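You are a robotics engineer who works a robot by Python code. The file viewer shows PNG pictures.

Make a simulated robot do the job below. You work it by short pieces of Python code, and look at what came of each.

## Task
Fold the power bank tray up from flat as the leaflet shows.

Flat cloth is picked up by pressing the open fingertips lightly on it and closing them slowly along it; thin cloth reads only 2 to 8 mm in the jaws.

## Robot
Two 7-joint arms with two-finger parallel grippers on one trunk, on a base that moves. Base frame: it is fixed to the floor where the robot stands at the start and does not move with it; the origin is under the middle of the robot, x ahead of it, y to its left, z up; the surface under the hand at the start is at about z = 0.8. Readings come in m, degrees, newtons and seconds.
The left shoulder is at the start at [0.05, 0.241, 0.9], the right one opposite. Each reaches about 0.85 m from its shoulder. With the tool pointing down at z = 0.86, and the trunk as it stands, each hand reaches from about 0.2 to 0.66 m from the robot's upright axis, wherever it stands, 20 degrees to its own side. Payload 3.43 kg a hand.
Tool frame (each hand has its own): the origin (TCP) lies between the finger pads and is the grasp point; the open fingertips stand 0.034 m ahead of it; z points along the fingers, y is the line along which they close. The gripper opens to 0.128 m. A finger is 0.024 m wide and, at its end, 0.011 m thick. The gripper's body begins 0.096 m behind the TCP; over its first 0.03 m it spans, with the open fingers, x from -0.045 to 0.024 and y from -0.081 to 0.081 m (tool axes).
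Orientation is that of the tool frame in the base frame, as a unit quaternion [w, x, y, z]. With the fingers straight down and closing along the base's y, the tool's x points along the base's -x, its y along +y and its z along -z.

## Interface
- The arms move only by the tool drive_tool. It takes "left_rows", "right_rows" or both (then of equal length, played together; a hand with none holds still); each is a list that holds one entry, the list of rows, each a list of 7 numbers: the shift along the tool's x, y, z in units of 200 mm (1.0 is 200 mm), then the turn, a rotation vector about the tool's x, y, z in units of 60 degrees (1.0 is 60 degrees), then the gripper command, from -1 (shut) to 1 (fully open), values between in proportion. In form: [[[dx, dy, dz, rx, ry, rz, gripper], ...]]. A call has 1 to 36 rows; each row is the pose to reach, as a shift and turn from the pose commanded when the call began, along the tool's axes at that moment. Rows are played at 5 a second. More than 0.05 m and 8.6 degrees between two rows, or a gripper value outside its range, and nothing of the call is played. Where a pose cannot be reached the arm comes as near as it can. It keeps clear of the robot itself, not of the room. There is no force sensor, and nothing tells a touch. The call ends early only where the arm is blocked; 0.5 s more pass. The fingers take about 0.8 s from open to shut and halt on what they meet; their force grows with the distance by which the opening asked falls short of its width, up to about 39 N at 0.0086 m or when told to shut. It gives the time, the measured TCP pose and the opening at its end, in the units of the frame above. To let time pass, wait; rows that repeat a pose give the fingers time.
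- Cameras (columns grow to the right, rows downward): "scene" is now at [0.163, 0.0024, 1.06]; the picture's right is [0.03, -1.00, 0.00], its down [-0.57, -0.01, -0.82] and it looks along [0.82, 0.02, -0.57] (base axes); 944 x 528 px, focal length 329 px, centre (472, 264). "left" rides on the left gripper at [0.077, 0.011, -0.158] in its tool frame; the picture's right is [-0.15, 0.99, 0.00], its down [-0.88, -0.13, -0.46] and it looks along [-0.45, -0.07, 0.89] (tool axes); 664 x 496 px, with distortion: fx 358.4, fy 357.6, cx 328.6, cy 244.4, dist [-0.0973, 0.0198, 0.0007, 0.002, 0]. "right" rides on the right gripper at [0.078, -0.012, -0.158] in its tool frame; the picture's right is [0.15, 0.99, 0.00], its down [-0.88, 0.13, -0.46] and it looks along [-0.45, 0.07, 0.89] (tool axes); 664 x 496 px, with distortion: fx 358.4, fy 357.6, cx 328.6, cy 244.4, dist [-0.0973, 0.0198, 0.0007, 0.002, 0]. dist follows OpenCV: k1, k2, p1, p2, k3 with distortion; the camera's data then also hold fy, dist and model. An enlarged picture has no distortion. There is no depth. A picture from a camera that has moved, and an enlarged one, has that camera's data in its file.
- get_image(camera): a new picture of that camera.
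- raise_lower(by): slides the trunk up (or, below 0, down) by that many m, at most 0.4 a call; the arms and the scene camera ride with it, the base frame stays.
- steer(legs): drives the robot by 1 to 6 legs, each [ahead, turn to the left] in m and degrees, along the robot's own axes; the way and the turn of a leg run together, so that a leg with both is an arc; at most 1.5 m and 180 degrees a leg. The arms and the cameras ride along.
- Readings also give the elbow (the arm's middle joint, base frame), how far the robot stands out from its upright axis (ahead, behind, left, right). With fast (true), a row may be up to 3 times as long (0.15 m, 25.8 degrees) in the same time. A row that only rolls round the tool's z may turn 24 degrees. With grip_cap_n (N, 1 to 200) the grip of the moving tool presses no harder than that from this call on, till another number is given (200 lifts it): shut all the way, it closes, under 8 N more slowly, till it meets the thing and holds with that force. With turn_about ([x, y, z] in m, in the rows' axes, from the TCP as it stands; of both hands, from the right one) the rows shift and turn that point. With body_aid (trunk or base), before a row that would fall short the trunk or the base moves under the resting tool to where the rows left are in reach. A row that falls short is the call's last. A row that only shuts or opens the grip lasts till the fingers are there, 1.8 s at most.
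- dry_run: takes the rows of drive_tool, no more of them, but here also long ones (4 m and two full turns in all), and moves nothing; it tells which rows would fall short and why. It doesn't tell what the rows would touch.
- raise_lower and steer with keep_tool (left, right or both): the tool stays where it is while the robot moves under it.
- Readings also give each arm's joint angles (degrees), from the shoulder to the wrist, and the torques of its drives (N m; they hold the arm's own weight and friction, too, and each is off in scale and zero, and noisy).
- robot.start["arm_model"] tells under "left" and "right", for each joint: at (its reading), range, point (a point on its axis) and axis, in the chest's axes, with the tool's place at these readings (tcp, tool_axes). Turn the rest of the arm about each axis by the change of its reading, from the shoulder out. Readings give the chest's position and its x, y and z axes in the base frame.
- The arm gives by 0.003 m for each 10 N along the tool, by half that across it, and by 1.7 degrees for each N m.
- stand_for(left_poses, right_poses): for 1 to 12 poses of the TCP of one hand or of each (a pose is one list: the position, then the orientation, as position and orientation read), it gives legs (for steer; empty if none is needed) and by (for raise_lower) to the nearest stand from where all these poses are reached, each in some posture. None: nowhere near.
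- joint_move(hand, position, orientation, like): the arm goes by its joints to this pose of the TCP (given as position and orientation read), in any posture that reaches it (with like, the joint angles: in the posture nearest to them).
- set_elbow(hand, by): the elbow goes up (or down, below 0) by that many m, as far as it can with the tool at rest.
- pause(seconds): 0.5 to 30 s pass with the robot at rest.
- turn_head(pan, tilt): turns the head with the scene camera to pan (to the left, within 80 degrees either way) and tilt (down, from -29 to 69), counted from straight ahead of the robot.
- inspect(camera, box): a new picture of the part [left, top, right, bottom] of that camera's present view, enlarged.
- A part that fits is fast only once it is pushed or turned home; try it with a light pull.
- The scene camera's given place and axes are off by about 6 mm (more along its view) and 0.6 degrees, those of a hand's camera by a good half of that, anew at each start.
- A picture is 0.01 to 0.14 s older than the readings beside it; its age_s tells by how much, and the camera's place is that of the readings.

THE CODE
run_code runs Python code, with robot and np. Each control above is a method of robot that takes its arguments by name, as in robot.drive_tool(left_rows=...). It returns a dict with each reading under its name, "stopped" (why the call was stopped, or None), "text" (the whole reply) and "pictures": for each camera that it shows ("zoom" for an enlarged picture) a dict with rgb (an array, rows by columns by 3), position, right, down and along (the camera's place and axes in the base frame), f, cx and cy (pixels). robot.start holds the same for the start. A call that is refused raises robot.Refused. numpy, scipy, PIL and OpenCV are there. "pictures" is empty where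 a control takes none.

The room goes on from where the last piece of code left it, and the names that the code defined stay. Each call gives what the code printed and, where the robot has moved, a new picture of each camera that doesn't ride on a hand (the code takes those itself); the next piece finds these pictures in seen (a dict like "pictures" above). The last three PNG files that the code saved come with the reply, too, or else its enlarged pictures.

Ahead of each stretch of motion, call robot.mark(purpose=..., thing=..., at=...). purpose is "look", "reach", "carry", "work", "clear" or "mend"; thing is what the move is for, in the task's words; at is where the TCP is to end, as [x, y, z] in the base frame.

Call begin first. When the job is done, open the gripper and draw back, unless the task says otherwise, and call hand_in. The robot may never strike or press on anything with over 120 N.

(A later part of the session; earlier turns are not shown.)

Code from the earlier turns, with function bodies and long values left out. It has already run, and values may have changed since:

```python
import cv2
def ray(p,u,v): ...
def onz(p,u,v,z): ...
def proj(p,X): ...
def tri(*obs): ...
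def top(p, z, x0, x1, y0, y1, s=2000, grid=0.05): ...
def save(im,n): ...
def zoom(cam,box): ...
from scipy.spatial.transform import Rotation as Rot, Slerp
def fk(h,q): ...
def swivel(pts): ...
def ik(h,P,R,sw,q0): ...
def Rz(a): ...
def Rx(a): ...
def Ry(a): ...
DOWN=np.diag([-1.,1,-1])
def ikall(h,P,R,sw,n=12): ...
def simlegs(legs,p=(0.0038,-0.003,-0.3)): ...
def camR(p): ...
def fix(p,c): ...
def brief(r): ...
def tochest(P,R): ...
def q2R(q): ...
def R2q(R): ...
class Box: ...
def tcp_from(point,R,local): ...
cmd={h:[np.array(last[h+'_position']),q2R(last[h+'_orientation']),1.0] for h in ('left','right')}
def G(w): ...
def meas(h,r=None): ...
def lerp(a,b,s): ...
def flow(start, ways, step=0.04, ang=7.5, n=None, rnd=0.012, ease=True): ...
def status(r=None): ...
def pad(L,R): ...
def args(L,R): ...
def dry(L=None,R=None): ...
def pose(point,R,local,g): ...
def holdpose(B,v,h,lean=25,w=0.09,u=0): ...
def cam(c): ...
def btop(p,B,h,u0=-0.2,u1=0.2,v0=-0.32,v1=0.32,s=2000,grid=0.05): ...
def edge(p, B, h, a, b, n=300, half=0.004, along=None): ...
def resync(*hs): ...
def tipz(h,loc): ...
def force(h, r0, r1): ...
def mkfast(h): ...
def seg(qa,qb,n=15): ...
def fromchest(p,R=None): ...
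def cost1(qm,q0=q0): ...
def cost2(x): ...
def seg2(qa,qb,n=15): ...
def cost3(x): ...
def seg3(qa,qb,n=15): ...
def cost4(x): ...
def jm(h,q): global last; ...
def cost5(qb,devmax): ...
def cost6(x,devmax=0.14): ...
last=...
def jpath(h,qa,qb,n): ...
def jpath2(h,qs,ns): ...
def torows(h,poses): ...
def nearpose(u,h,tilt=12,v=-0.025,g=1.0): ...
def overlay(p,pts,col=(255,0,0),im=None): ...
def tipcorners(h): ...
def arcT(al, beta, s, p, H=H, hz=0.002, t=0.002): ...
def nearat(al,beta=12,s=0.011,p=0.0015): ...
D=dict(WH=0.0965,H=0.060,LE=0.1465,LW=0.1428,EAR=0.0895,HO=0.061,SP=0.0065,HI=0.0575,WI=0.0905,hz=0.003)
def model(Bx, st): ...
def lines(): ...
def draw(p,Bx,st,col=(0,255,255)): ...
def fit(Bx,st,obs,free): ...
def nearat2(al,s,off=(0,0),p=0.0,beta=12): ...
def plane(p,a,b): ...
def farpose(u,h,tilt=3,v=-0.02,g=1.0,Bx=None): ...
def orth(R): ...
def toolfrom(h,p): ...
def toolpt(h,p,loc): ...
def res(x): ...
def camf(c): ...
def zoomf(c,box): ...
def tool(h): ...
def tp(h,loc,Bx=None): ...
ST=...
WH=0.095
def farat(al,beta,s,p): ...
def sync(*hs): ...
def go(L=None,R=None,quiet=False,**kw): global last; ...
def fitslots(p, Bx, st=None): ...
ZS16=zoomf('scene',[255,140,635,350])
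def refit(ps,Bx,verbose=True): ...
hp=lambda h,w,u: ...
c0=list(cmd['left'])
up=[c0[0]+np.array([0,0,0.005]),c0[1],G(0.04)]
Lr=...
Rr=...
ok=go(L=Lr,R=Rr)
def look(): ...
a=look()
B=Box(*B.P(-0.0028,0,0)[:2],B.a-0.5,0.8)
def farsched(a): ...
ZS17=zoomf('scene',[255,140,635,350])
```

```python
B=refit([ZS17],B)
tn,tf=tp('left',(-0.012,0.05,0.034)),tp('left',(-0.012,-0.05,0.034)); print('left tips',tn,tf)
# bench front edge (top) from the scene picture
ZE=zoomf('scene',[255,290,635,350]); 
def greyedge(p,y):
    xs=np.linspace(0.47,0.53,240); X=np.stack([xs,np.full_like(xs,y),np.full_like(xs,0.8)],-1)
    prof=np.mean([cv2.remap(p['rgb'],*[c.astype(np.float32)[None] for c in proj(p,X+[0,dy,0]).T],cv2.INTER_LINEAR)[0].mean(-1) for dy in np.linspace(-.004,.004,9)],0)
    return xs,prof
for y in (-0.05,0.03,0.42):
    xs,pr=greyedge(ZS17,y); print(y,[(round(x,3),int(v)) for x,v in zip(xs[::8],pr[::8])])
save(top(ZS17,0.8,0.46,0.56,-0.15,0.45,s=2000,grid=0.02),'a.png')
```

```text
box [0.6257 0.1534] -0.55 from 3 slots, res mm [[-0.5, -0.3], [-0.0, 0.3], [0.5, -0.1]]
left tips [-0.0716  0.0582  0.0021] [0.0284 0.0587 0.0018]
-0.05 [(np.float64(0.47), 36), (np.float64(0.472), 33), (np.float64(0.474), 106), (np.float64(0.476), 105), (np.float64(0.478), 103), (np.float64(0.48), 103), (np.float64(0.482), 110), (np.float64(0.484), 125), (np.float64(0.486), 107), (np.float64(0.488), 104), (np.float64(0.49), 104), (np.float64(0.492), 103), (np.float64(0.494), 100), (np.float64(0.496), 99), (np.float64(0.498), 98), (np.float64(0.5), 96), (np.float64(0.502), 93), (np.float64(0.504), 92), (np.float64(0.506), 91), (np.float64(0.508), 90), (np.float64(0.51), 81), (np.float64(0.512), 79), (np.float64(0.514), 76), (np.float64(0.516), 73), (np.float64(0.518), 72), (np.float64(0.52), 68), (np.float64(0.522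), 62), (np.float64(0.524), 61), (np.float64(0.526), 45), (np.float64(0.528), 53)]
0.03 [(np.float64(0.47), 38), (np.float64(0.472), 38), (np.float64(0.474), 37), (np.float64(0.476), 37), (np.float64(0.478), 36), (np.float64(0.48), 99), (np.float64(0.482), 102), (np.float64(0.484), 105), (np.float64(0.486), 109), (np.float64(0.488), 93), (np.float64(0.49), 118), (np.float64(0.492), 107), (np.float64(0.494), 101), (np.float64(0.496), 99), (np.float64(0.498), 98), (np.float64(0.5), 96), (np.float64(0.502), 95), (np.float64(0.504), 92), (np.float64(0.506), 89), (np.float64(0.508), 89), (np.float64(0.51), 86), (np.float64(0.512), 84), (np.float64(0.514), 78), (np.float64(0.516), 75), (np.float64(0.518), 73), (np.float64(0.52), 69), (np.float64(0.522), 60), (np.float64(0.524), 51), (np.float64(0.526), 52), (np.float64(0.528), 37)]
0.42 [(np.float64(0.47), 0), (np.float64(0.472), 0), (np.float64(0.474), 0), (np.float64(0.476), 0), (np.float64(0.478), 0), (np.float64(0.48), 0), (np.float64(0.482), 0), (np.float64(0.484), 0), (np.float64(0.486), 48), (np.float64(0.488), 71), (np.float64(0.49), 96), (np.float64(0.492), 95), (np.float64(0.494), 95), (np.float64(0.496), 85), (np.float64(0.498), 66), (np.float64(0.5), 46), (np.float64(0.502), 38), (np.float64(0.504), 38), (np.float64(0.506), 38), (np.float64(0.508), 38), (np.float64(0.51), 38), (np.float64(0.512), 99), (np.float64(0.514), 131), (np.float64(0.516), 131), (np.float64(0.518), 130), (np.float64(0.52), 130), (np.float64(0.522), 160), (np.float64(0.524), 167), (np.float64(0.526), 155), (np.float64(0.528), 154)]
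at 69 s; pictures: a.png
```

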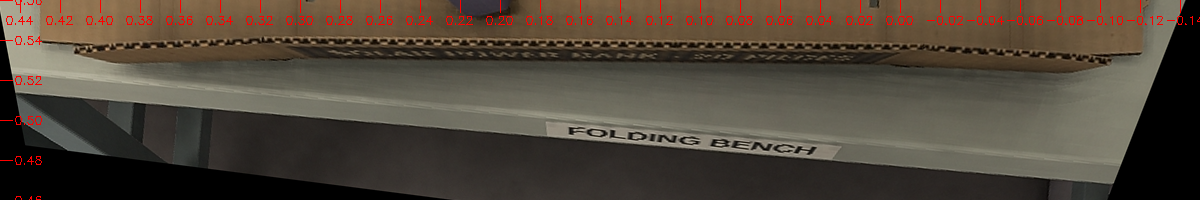

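```python
def xform(ps,Ba,Bb):
    Rr=Bb.R@Ba.R.T; return [Bb.c+Rr@(ps[0]-Ba.c),Rr@ps[1],ps[2]]
def blend(Ba,Bb,s): return Box(*(Ba.c+(Bb.c-Ba.c)*s)[:2],Ba.a+(Bb.a-Ba.a)*s,0.8)
EP=np.array([0.505,0.212,0.80]); EA=np.array([0.083,1,0])/np.hypot(0.083,1)
def rock(ps,ang):
    Rr=Rot.from_rotvec(-EA*np.radians(ang)).as_matrix(); return [EP+Rr@(ps[0]-EP),Rr@ps[1],ps[2]]
def down(ps,d): return [ps[0]-np.array([0,0,d]),ps[1],ps[2]]
Pm,Rm=tool('left'); touch=[Pm,Rm,cmd['left'][2]]
Bt=Box(0.5505,0.152,-3.0,0.8)
Lr=[lerp(cmd['left'],down(touch,0.003),0.7)]+[down(xform(touch,B,blend(B,Bt,s)),0.003) for s in (0.05,0.2,0.4,0.6,0.8,0.94,1.0)]
T1=xform(touch,B,Box(0.5525,0.152,-3.0,0.8))
Lr+=[down(rock(T1,a),0.004) for a in (1,2.8,4.5,5.5)]
Bq=Box(0.555,0.152,-2.8,0.8)
Rr=flow(cmd['right'],[farpose(0.178,0.032,18,v=-0.02,Bx=Bq)],n=len(Lr))
print(dry(Lr,Rr))
robot.mark(purpose='mend',thing='far long wall of the tray (raise its edge)',at=[float(x) for x in Lr[-1][0]])
go(L=Lr,R=Rr)
ZS18=zoomf('scene',[245,170,645,390]); save(ZS18['rgb'],'a.png')
L18,R18=camf('left'),camf('right'); save(np.hstack([L18['rgb'],R18['rgb']]),'b.png')
```

```text
every row is in reach
t 72.1
  left err mm [ 3.1 -0.6  5.1] deg [-0.45  0.03  0.38] gap 0.0882 q [102, 37, -124, 127, -104, 37, 1] tq [4.7, -0.78, -0.44, 1.23, 0.29, 0.89, -0.22]
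  right err mm [-0.3  0.2  0.5] deg [-0.1  -0.09  0.13] gap 0.1281 q [82, 6, -82, 55, 93, -103, -38] tq [16.87, 0.02, 6.21, 1.09, 0.18, -0.28, 0.09]
at 72 s; pictures: scene, a.png, b.png
```

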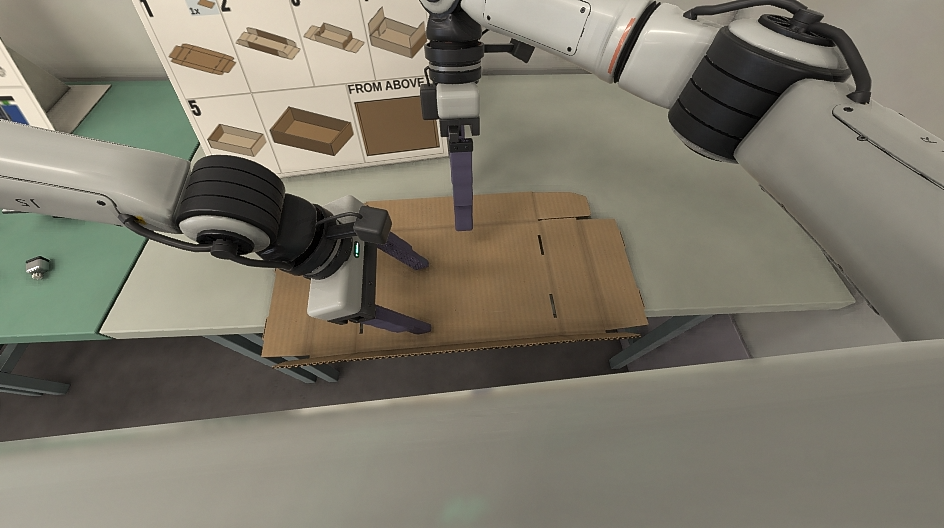

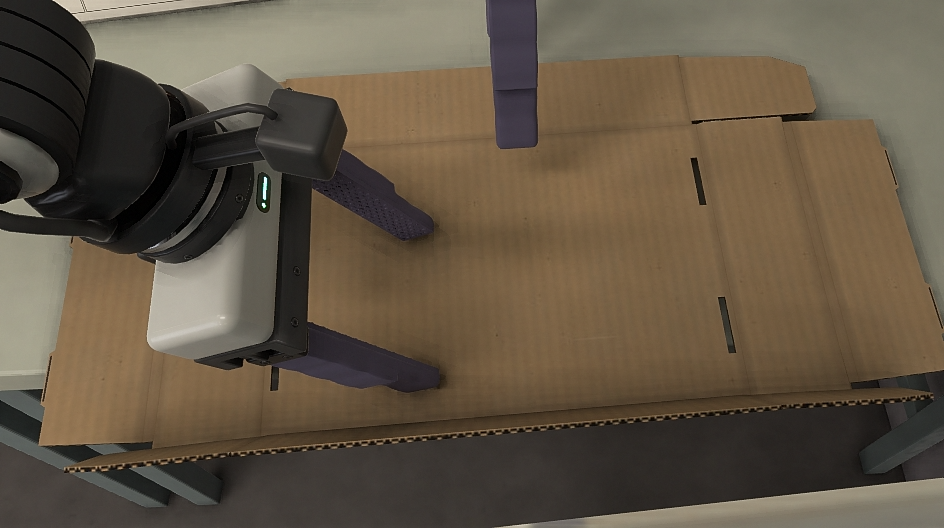

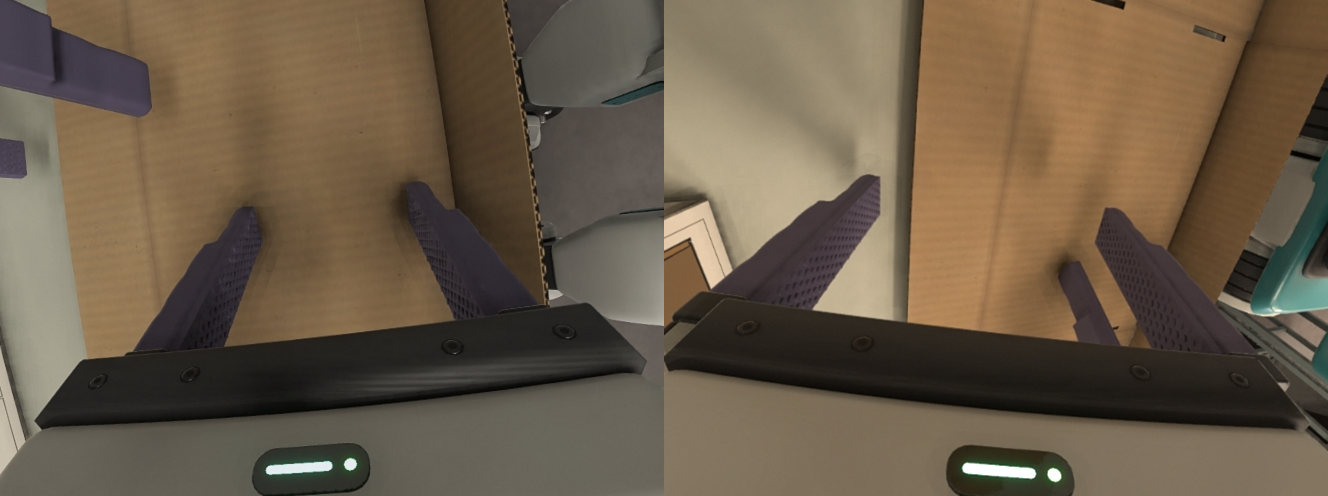

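```python
def edgeplane(p,Bx,h,u0,u1,vs):
    pts=[Bx.P(edge(p,Bx,h,(u0,v),(u1,v))[0],v,h) for v in vs]
    d1,d2=pts[0]-p['position'],pts[-1]-p['position']; n=np.cross(d1,d2); return p['position'],n/np.linalg.norm(n)
def cross2(pl1,pl2,Bx,v):
    A=np.array([pl1[1],pl2[1],Bx.R[:,1]]); return Bx.inv(np.linalg.solve(A,[pl1[1]@pl1[0],pl2[1]@pl2[0],Bx.R[:,1]@Bx.P(0,v,0)]))
pS=edgeplane(ZS18,Bq,0.02,0.135,0.185,(-0.12,0.07)); pR=edgeplane(R18,Bq,0.02,0.135,0.168,(-0.09,0.03)); pL=edgeplane(L18,Bq,0.02,0.135,0.17,(0.01,0.11))
for v in (-0.08,-0.02,0.04): print(v,cross2(pS,pR,Bq,v),cross2(pL,pR,Bq,v))
print('left tips',tp('left',(-0.012,0.05,0.034),Bq),tp('left',(-0.012,-0.05,0.034),Bq),'right',tp('right',(0,-0.064,0.034),Bq))
print('bench edge u',Bq.inv(EP))
```

```text
-0.08 [ 0.1594 -0.08    0.0229] [ 0.1594 -0.08    0.0227]
-0.02 [ 0.159  -0.02    0.0227] [ 0.1589 -0.02    0.0223]
0.04 [0.1586 0.04   0.0226] [0.1585 0.04   0.0218]
left tips [-0.0708  0.0572  0.0012] [0.0287 0.0582 0.0105] right [ 0.1778 -0.0198  0.0326]
bench edge u [-0.0529  0.0575  0.    ]
at 72 s; pictures: none, as the robot has not moved
```

```python
B=Box(*Bq.P(0.0035,0,0)[:2],-2.4,0.8)
def fartilt(gam,aw,beta,s,p):
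    d,h=arcT(aw,beta,s,p,H=0.0615,hz=0.0018,t=0.0015); g=np.radians(max(gam,0))
    return farpose(WH-0.151*(1-np.cos(g))-d,h+0.151*np.sin(g),beta)
T1b=[T1[0]+np.array([0.002,0,0]),T1[1],T1[2]]
sched=[(5.5,5.5,-0.009,0.004),(5.5,5.5,-0.004,0.004),(5.5,5.5,0.001,0.0045),(5.5,6.5,0.0035,0.005),(4.5,10,0.004,0.0055),(3,16,0.0045,0.006),(1.5,22,0.005,0.006),(0,28,0.005,0.006),(-1.2,34,0.005,0.006),(-1.2,40,0.004,0.006),(-1.2,46,0.004,0.006)]
Lr=[down(rock(T1b,g),d) for g,a,p_,d in sched]; Rr=[fartilt(g,a,20,0.012,p_) for g,a,p_,d in sched]
Rr=[lerp(cmd['right'],Rr[0],0.5)]+Rr; Lr=[Lr[0]]+Lr
print(dry(Lr,Rr))
robot.mark(purpose='work',thing='far long wall of the tray',at=[float(x) for x in fartilt(0,143,12,0.013,0.002)[0]])
go(L=Lr,R=Rr)
print('right',tp('right',(0,-0.064,0.034)))
ZS19=zoomf('scene',[245,170,645,390]); save(draw(ZS19,B,dict(wN=74,wF=45)),'a.png')
L19,R19=camf('left'),camf('right'); save(np.hstack([L19['rgb'],R19['rgb']]),'b.png')
```

```text
every row is in reach
t 74.7
  left err mm [-0.3 -2.1  8. ] deg [-0.7  -0.98 -0.19] gap 0.0876 q [101, 36, -123, 122, -90, 38, -11] tq [7.03, 0.9, 0.03, -4.98, -1.33, 1.05, 0.09]
  right err mm [ 1.4 -0.1  0.2] deg [-0.21 -0.49 -0.15] gap 0.1281 q [80, 11, -81, 68, 95, -103, -30] tq [15.57, -1.15, 7.29, 1.92, 1.15, -1.08, 0.0]
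right [ 0.1328 -0.0204  0.0357]
at 75 s; pictures: scene, a.png, b.png
```

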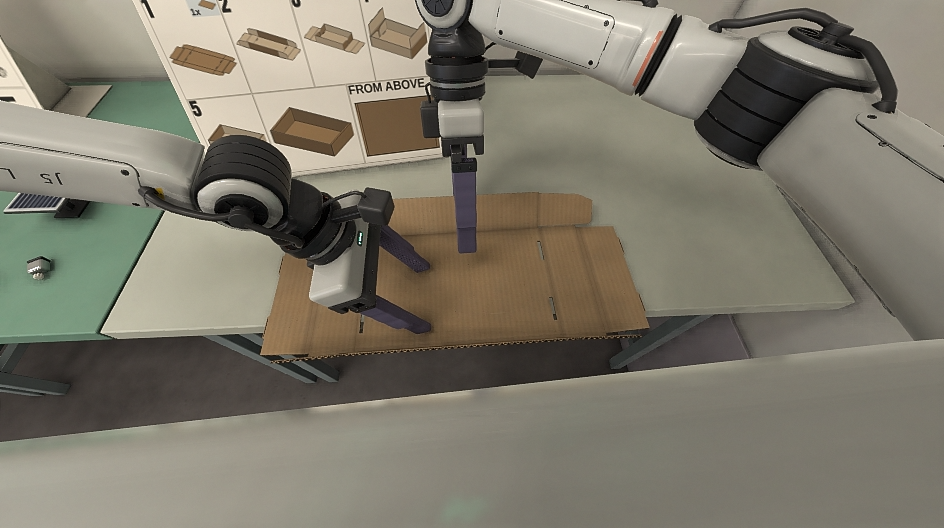

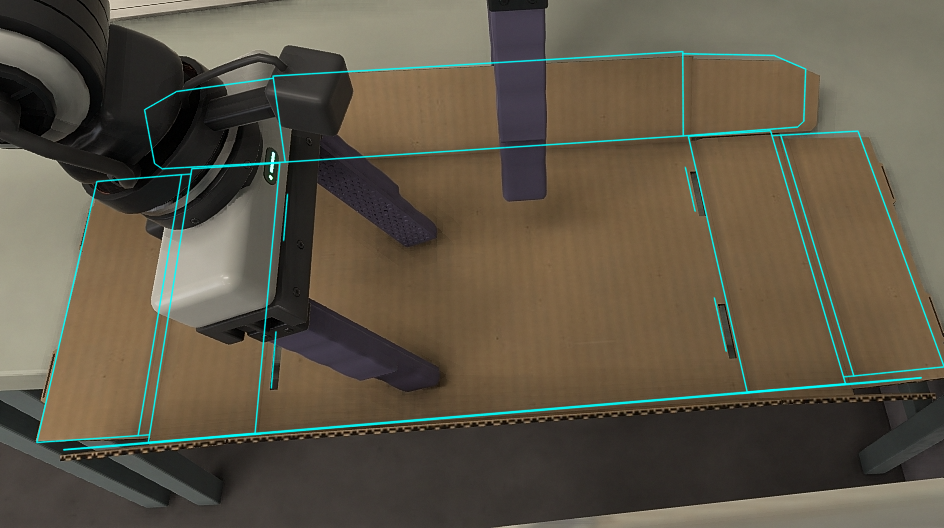

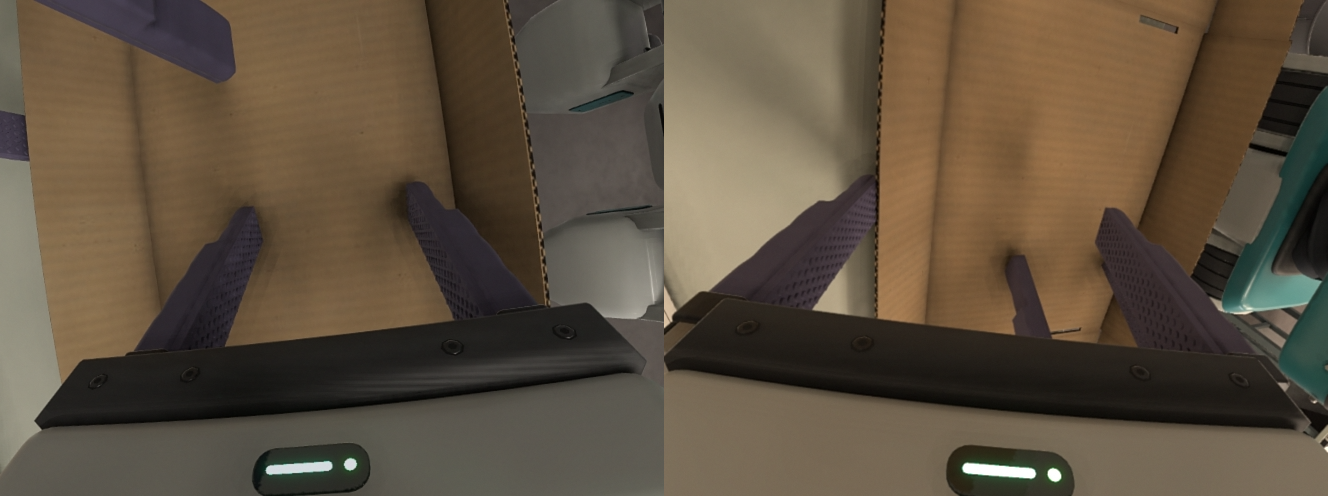

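```python
B=refit([ZS19,R19],Box(*B.P(-0.003,-0.003,0)[:2],B.a-0.5,0.8))
print('left tips',tp('left',(-0.012,0.05,0.034)),tp('left',(-0.012,-0.05,0.034)),'right',tp('right',(0,-0.064,0.034)))
def farat(al,beta,s,p,v=-0.021):
    d,h=arcT(al,beta,s,p,H=0.0615,hz=0.0018,t=0.0015); return farpose(WH-d,h,beta,v=v)
als=(53,62,72,83,94,105,116,126,135,142,146)
Rr=[farat(a,np.interp(a,[46,110],[20,12]),0.013,0.004) for a in als]
print(dry(None,Rr))
go(R=Rr)
print('right',tp('right',(0,-0.064,0.034)))
L20,R20=camf('left'),camf('right'); B=refit([zoomf('scene',[245,170,645,390])],B)
save(np.hstack([draw(L20,B,dict(wN=74,wF=140)),draw(R20,B,dict(wN=74,wF=140))]),'b.png')
print('right',tp('right',(0,-0.064,0.034)))
```

```text
box [0.5553 0.1482] -3.05 from 2 slots, res mm [[-0.1, 0.0], [0.1, -0.0]]
left tips [-0.0722  0.0595  0.0037] [0.0278 0.0598 0.003 ] right [ 0.1361 -0.0151  0.0357]
every row is in reach
t 77.4
  left err mm [-0.9 -3.2  8. ] deg [-0.86 -1.03 -0.48] gap 0.0873 q [101, 36, -123, 121, -90, 37, -12] tq [7.65, 1.74, -0.62, -4.37, -1.19, 1.65, 0.28]
  right err mm [1.5 0.6 6.9] deg [ 0.39 -1.83  0.14] gap 0.1281 q [77, 21, -82, 102, 89, -96, -8] tq [7.26, -0.08, 1.66, 1.74, 1.25, -0.57, 0.09]
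right [ 0.0562 -0.0198  0.0353]
few slots 1
right [ 0.0564 -0.0197  0.0343]
at 78 s; pictures: scene, b.png
```

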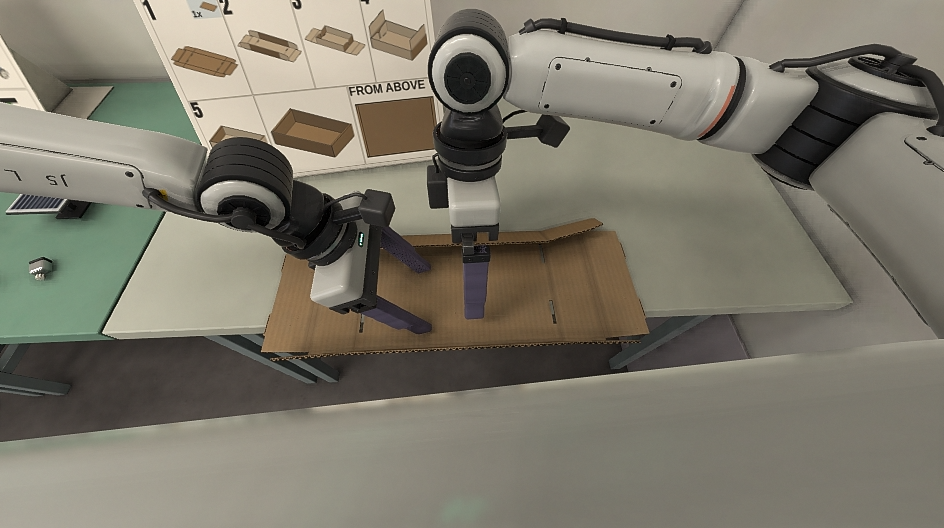

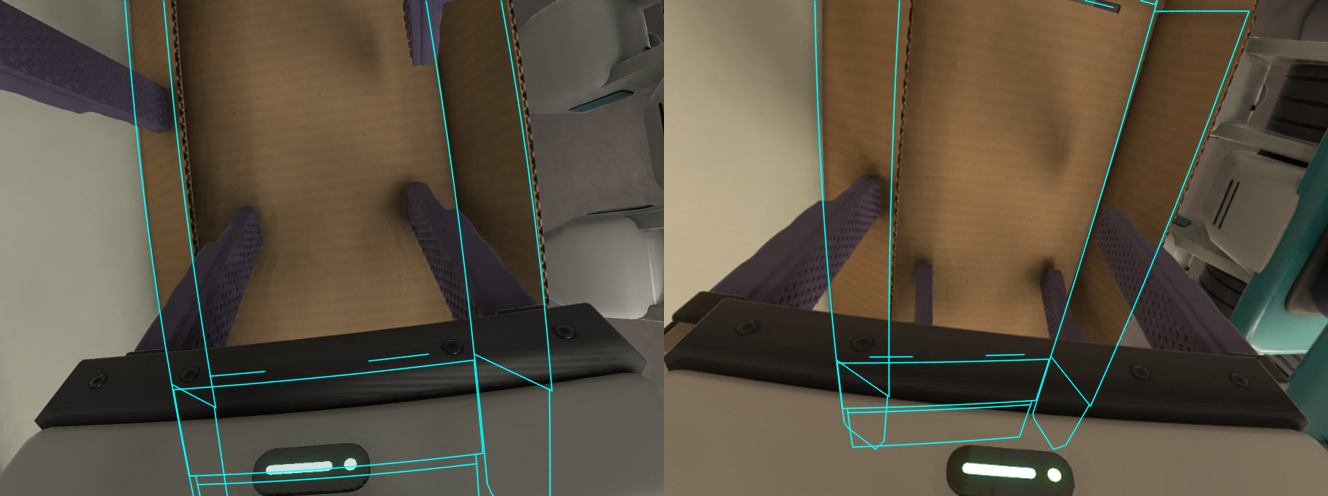

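```python
last=robot.pause(seconds=3)
B=Box(*B.P(-0.002,0,0)[:2],B.a-0.4,0.8)
Bt=Box(0.628,0.150,-4.0,0.8)
def post(Bx,u,v,h,th=90,g=-1.0): return pose(Bx.P(u,v,h),Bx.R@Rz(th)@DOWN,(0,0,0.034),g)
Rr=[farat(a,12,0.013,0.001) for a in (138,124,108,92,78)]+[farpose(0.122,0.06,10,v=-0.03),farpose(0.125,0.085,7,v=-0.05)]
n0=len(Rr)
Rr+=flow(Rr[-1],[post(Bt,-0.06,-0.16,0.095,g=-0.4),post(Bt,-0.142,-0.205,0.085)],n=9)
Pm,Rm=tool('left'); touch=[Pm,cmd['left'][1],cmd['left'][2]]
flat=[Pm+np.array([0,0,0.0]),rock(touch,1.0)[1],touch[2]]
Lr=[cmd['left']]*5+[lerp(cmd['left'],down(flat,0.003),0.6),down(flat,0.003)]
Bt2=Box(Bt.c[0]+0.003,Bt.c[1],Bt.a,0.8)
Lr+=[down(xform(flat,B,blend(B,Bt2,s)),0.003) for s in (0.06,0.2,0.38,0.56,0.74,0.9,1.0)]
e_=xform(flat,B,Bt); Lr+=[down(e_,0.0045),down(e_,0.006)]
print(len(Lr),len(Rr),dry(Lr,Rr))
robot.mark(purpose='reach',thing='near right ear of the tray',at=[float(x) for x in post(Bt,-0.14,-0.205,0.025)[0]])
go(L=Lr,R=Rr)
ZS21=zoomf('scene',[255,140,635,350]); B=refit([ZS21],Bt); save(draw(ZS21,B,dict(wN=72,wF=74)),'a.png')
L21,R21=camf('left'),camf('right'); save(np.hstack([draw(L21,B,dict(wN=72,wF=74)),draw(R21,B,dict(wN=72,wF=74))]),'b.png')
```

```text
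16 16 every row is in reach
t 84.4
  left err mm [ 2.8 -2.5  6.7] deg [-0.56 -0.29  0.16] gap 0.0882 q [96, 34, -116, 104, -76, 43, -31] tq [7.91, 0.5, 1.53, -1.1, -0.54, 0.37, -0.1]
  right err mm [0.5 0.3 1. ] deg [ 0.16 -0.25  0.03] gap 0.0 q [78, 61, -75, 140, 89, -97, -9] tq [8.36, 0.46, 5.61, 0.01, 0.05, -0.07, -0.02]
box [0.631  0.1474] -4.57 from 3 slots, res mm [[-0.1, -0.3], [-0.0, 0.3], [0.1, -0.0]]
at 84 s; pictures: scene, a.png, b.png
```

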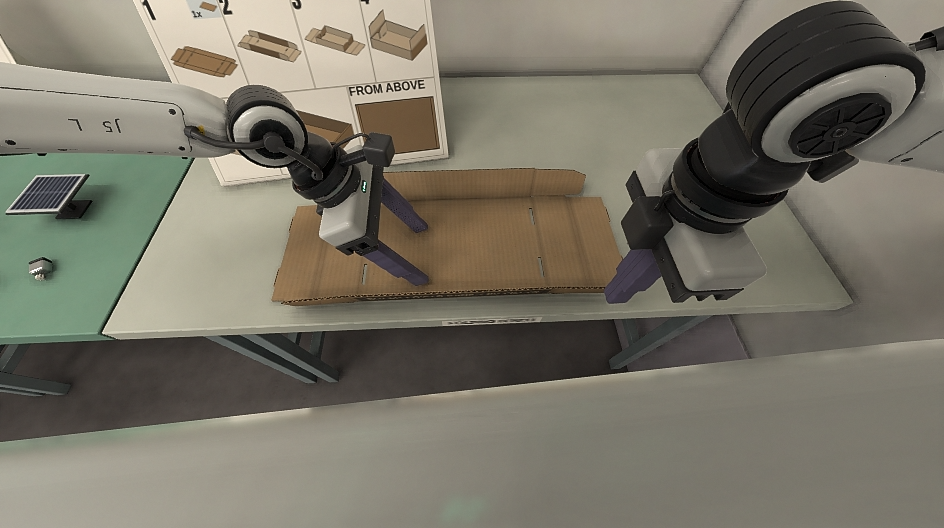

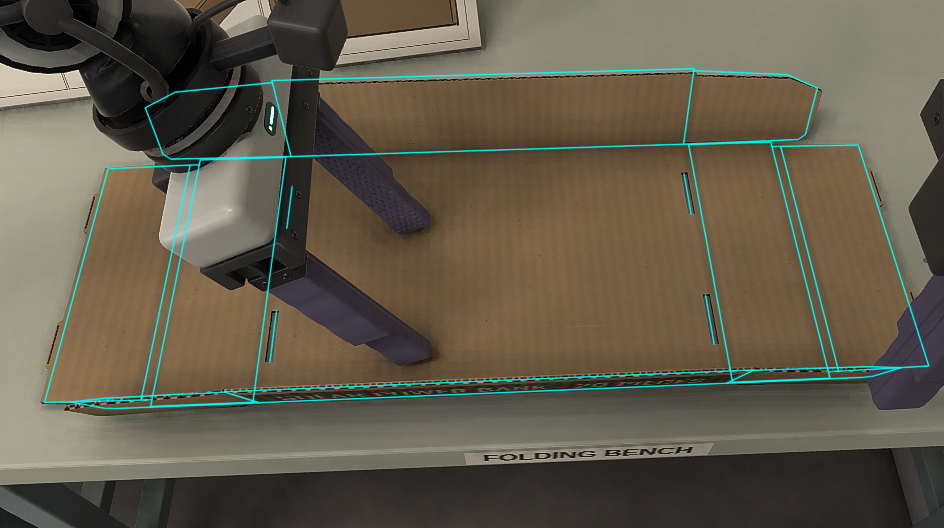

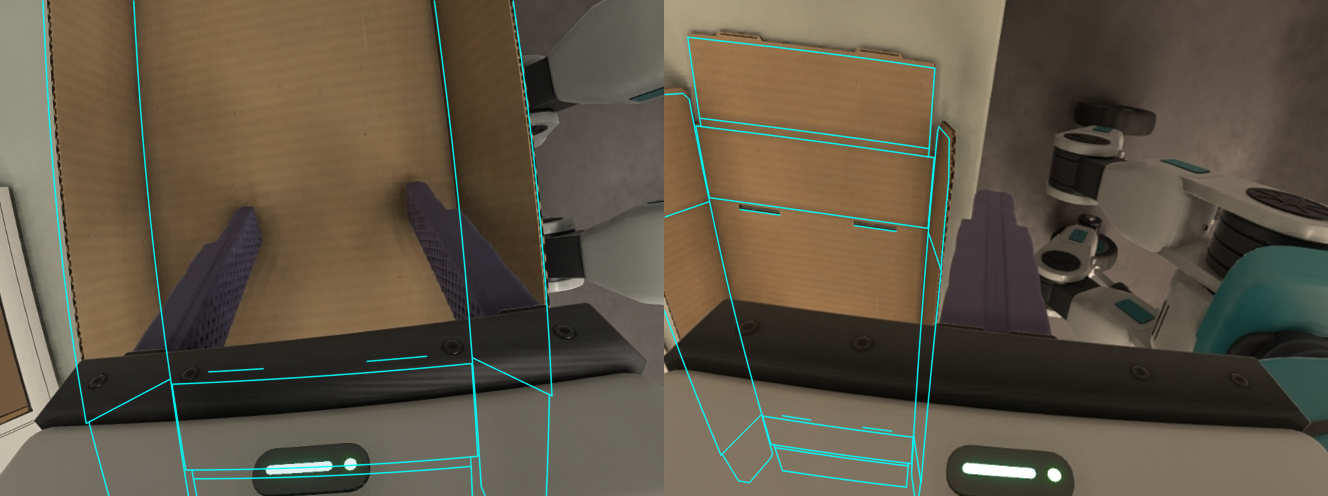

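```python
print('tops',B.inv(onz(L21,52,0,0.861)),B.inv(onz(L21,68,240,0.861)),B.inv(onz(L21,513,0,0.861)),B.inv(onz(L21,541,230,0.861)))
def earpose(su,sv,e,th,rho=0.056,h=0.028,Bx=None):
    a=np.radians(e); hu=np.interp(e,[0,40,120],[0.108,0.100,0.107])
    d=np.array([-su*np.sin(a),sv*np.cos(a)]); n=np.array([su*np.cos(a),sv*np.sin(a)])
    hw=(0.011,0.012) if abs(th)==90 else (0.012,0.011)
    c=np.array([su*hu,sv*0.1428])+rho*d+(hw[0]*abs(n[0])+hw[1]*abs(n[1])+0.0015)*n
    return post(Bx or B,c[0],c[1],h,th)
Rr=[post(B,-0.141,-0.203,0.06),post(B,-0.138,-0.2,0.035)]+[earpose(-1,-1,e,90) for e in (-10,4,18,32,47,62,77,92,107,122,136,148,156)]
print(dry(None,Rr))
robot.mark(purpose='work',thing='near right ear of the tray',at=[float(x) for x in Rr[-1][0]])
go(R=Rr)
ZS22=zoomf('scene',[430,160,660,320]); save(ZS22['rgb'],'a.png')
R22=camf('right'); save(R22['rgb'],'b.png')
```

```text
tops [ 0.107  -0.0753  0.061 ] [0.1077 0.0486 0.061 ] [-0.1147 -0.0363  0.061 ] [-0.1147  0.0673  0.061 ]
every row is in reach
t 87.8
  left err mm [ 2.8 -2.7  6.7] deg [-0.54 -0.28  0.17] gap 0.0882 q [98, 34, -118, 105, -75, 42, -31] tq [8.52, 0.52, 1.46, -0.91, -0.78, 0.34, -0.07]
  right err mm [-0.1 -2.3 -0.6] deg [-0.07 -0.1   0.11] gap 0.0 q [74, 36, -83, 118, 78, -94, -7] tq [12.49, -0.41, 7.55, 0.83, 0.14, 0.03, 0.0]
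at 88 s; pictures: scene, a.png, b.png
```

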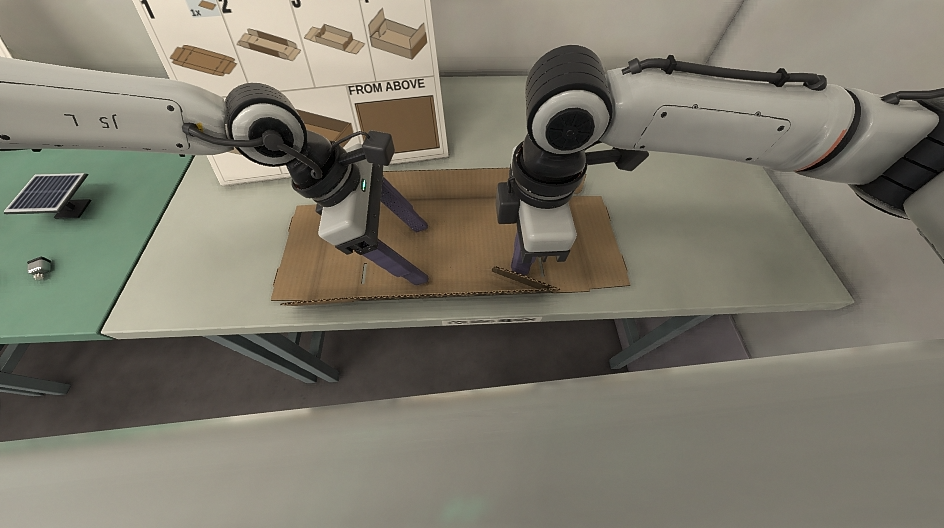

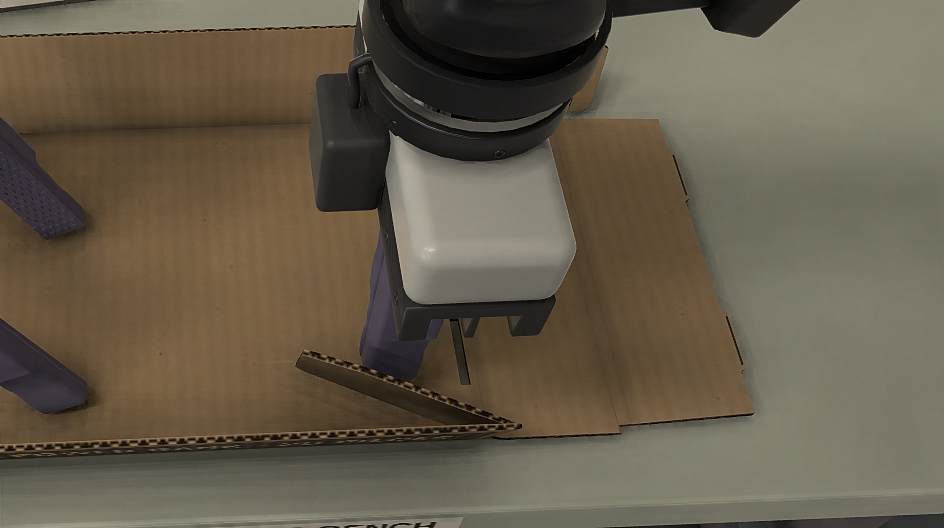

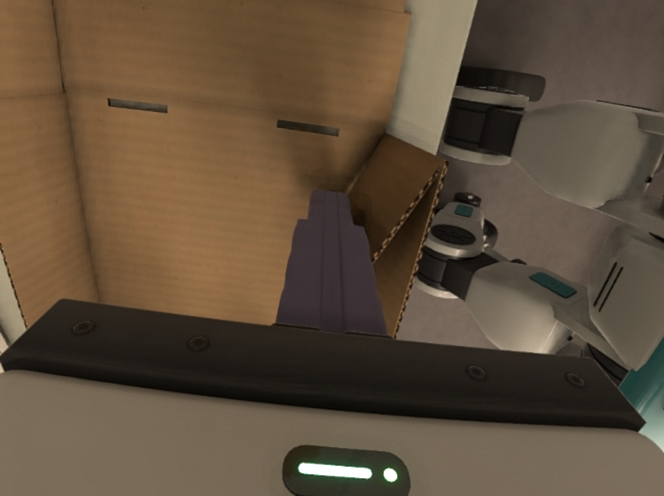

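```python
last=robot.pause(seconds=1.0)
Rr=[earpose(-1,-1,e,90) for e in (146,126,102,78,58)]+[post(B,-0.025,-0.215,0.028),post(B,0.015,-0.24,0.028),post(B,0.055,-0.258,0.028),post(B,0.095,-0.263,0.028),post(B,0.125,-0.252,0.028),post(B,0.136,-0.225,0.028)]
Rr+=[earpose(1,-1,e,90) for e in (-10,4,18,32,47,62,77,92,107,122,136,148,157)]
print(dry(None,Rr))
robot.mark(purpose='work',thing='far right ear of the tray',at=[float(x) for x in Rr[-1][0]])
go(R=Rr)
ZS23=zoomf('scene',[430,160,660,320]); save(ZS23['rgb'],'a.png')
R23=camf('right'); save(R23['rgb'],'b.png')
```

```text
every row is in reach
t 94.0
  left err mm [ 2.8 -2.7  6.7] deg [-0.54 -0.28  0.17] gap 0.0882 q [98, 34, -118, 105, -75, 42, -31] tq [8.17, 0.38, 1.37, -1.26, -0.75, 0.4, -0.14]
  right err mm [ 0.7  1.  -0.1] deg [0.08 0.1  0.13] gap 0.0 q [78, 26, -81, 84, 79, -92, -31] tq [15.71, 0.41, 7.77, 1.34, -0.09, 0.21, 0.07]
at 94 s; pictures: scene, a.png, b.png
```

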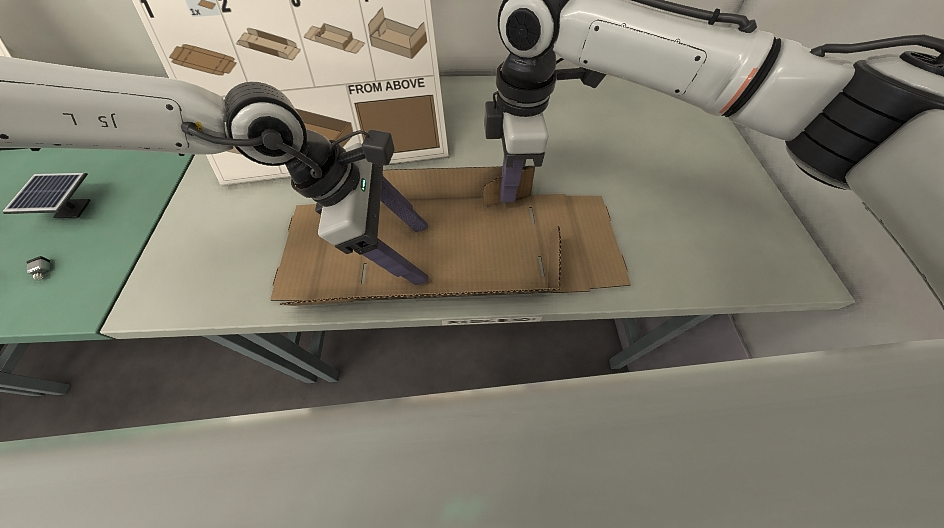

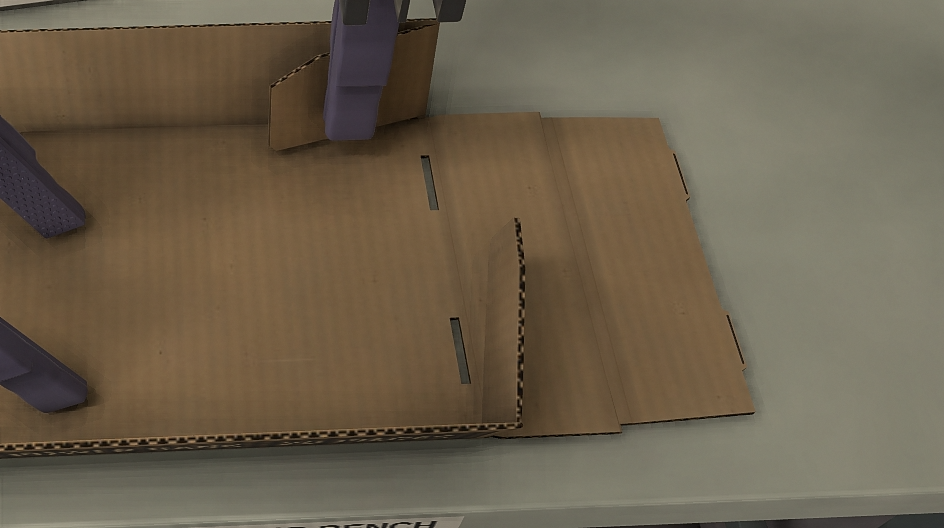

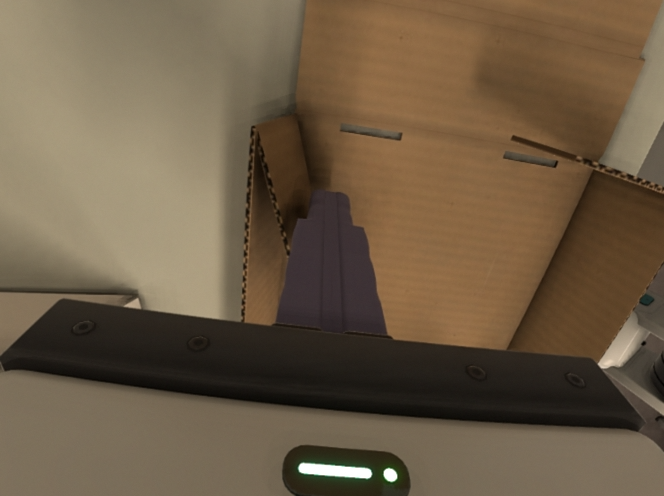

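```python
last=robot.pause(seconds=1.0)
def rhold(Bx,v,h,lean=18,w=0.10,u=0,th=90): return pose(Bx.P(u,v,h),Bx.R@Rx(lean)@Rz(th)@DOWN,(0.012,0,0.034),G(w))
Rr=[earpose(1,-1,e,90) for e in (147,127,104,82)]+[post(B,0.045,-0.172,0.045),post(B,0.04,-0.168,0.08)]
Rr+=flow(Rr[-1],[rhold(B,-0.11,0.098,8,0.04),rhold(B,-0.05,0.06,16,0.1),rhold(B,-0.04,0.012)],n=8)+[rhold(B,-0.04,0.004),rhold(B,-0.04,-0.002)]
c0=cmd['left']; up=[c0[0]+np.array([0.002,0,0.012]),c0[1],c0[2]]
w1=pose(B.P(-0.02,0.08,0.085),B.R@Rx(-15)@Rz(68)@DOWN,(0,0,0.034),G(0.05))
Lr=[c0]*3+[up]+flow(up,[w1,post(B,-0.09,0.16,0.098,25),post(B,-0.141,0.203,0.075,0)],n=15)
print(len(Lr),len(Rr),dry(Lr,Rr))
robot.mark(purpose='reach',thing='near left ear of the tray',at=[float(x) for x in post(B,-0.138,0.2,0.03,0)[0]])
go(L=Lr,R=Rr)
ZS24=zoomf('scene',[255,140,635,350]); L24,R24=camf('left'),camf('right'); B=refit([ZS24,R24,L24],B)
S_=dict(wN=72,wF=78,eNR=84,eFR=84); save(draw(ZS24,B,S_),'a.png'); save(np.hstack([draw(L24,B,S_),draw(R24,B,S_)]),'b.png')
```

```text
19 16 every row is in reach
t 99.4
  left err mm [ 0.2  0.2 -1.4] deg [-0.15 -0.24  0.07] gap 0.0 q [116, 51, -118, 135, -84, 73, -104] tq [9.16, -0.45, 4.97, -1.08, 0.03, -0.13, -0.11]
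  right err mm [1.4 0.1 5.6] deg [ 0.31 -0.03  0.17] gap 0.0997 q [69, 34, -79, 102, 80, -76, -22] tq [9.15, 1.15, 2.9, -0.04, -0.38, -0.22, -0.04]
box [0.6311 0.1479] -4.6 from 3 slots, res mm [[-0.1, -0.5], [0.0, 0.3], [0.0, 0.2]]
at 99 s; pictures: scene, a.png, b.png
```

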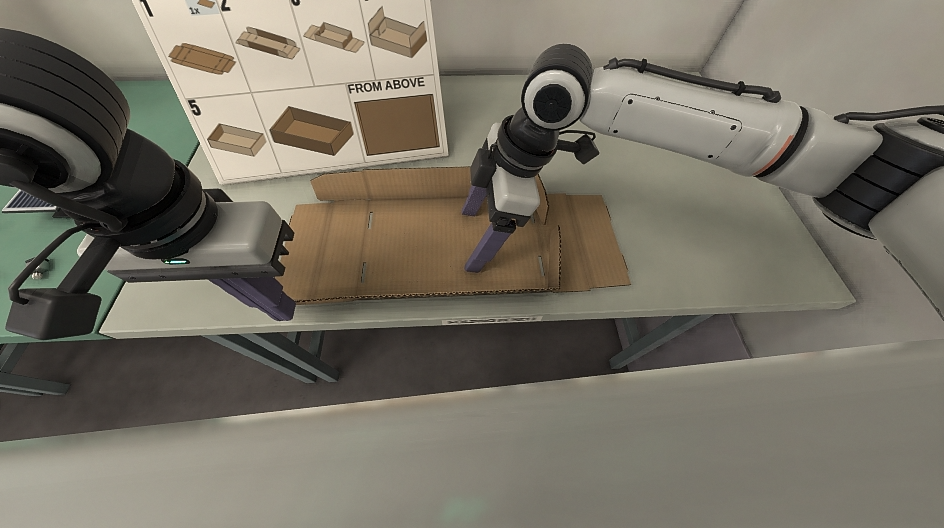

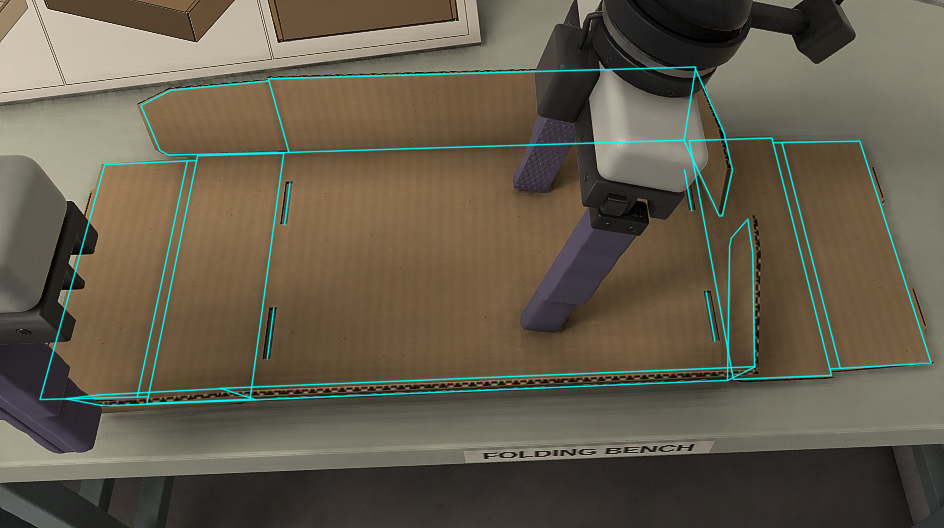

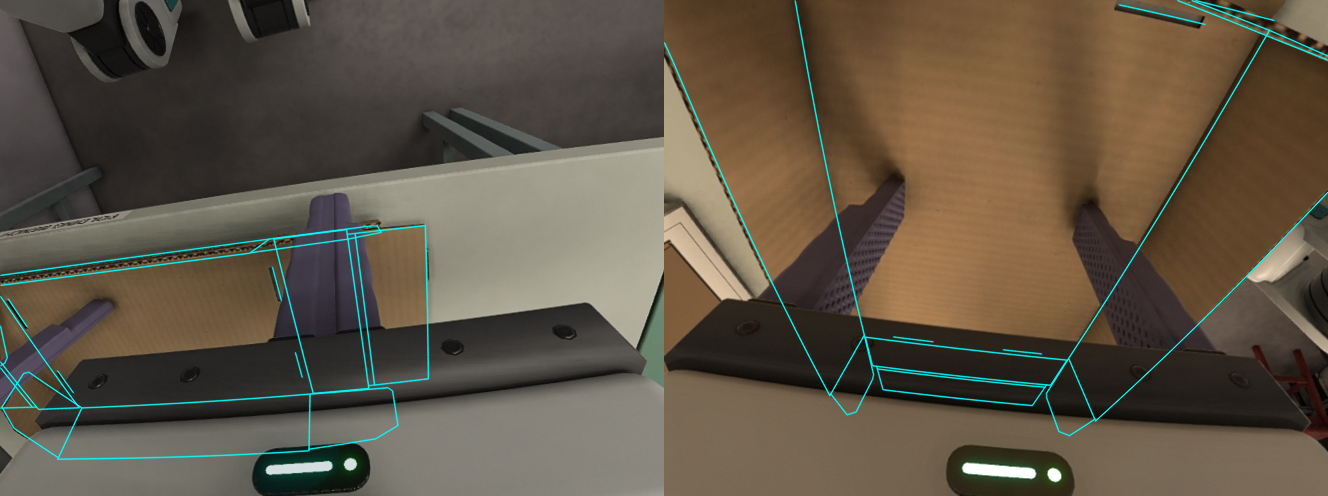

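```python
Lr=[post(B,-0.141,0.202,0.055,0),post(B,-0.139,0.2,0.034,0)]+[earpose(-1,1,e,0) for e in (-10,4,18,32,47,62,77,92,107,122,136,148,157)]
print(dry(Lr))
robot.mark(purpose='work',thing='near left ear of the tray',at=[float(x) for x in Lr[-1][0]])
ok=go(L=Lr)
save(zoomf('scene',[255,140,635,350])['rgb'],'a.png')
if ok:
    last=robot.pause(seconds=1.0)
    Lr=[earpose(-1,1,e,0) for e in (146,126,102,78,58)]+[post(B,u,v,0.028,0) for u,v in ((-0.025,0.215),(0.015,0.24),(0.055,0.257),(0.093,0.261),(0.122,0.25),(0.134,0.225))]
    Lr+=[earpose(1,1,e,0) for e in (-8,4,18,32,47,62,77,92,107,122,136,148,157)]
    tx=dry(Lr); print(tx)
    if tx.startswith('every'):
        robot.mark(purpose='work',thing='far left ear of the tray',at=[float(x) for x in Lr[-1][0]])
        go(L=Lr)
        save(zoomf('scene',[255,140,635,350])['rgb'],'b.png'); save(camf('left')['rgb'],'c.png')
```

```text
every row is in reach
t 103.5
  left err mm [1.7 0.4 0. ] deg [-0.22 -0.35  0.14] gap 0.0 q [103, 26, -115, 113, -86, 68, -99] tq [12.6, 0.64, 5.52, -1.04, 0.05, -0.31, -0.12]
  right err mm [1.4 0.1 5.5] deg [ 0.3  -0.03  0.18] gap 0.0997 q [69, 34, -79, 102, 80, -76, -22] tq [9.41, 1.07, 3.02, 0.22, -0.41, -0.22, 0.0]
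every row is in reach
t 109.9
  left err mm [ 2.1 -0.3 -1.9] deg [-0.12 -0.25  0.19] gap 0.0 q [98, 16, -114, 77, -77, 71, -126] tq [16.77, 1.05, 6.02, -1.92, -0.22, -0.53, -0.1]
  right err mm [1.5 0.  5.5] deg [ 0.3  -0.04  0.18] gap 0.0997 q [69, 34, -79, 102, 80, -76, -22] tq [9.49, 1.1, 3.06, -0.01, -0.38, -0.17, -0.01]
at 110 s; pictures: scene, a.png, b.png, c.png
```

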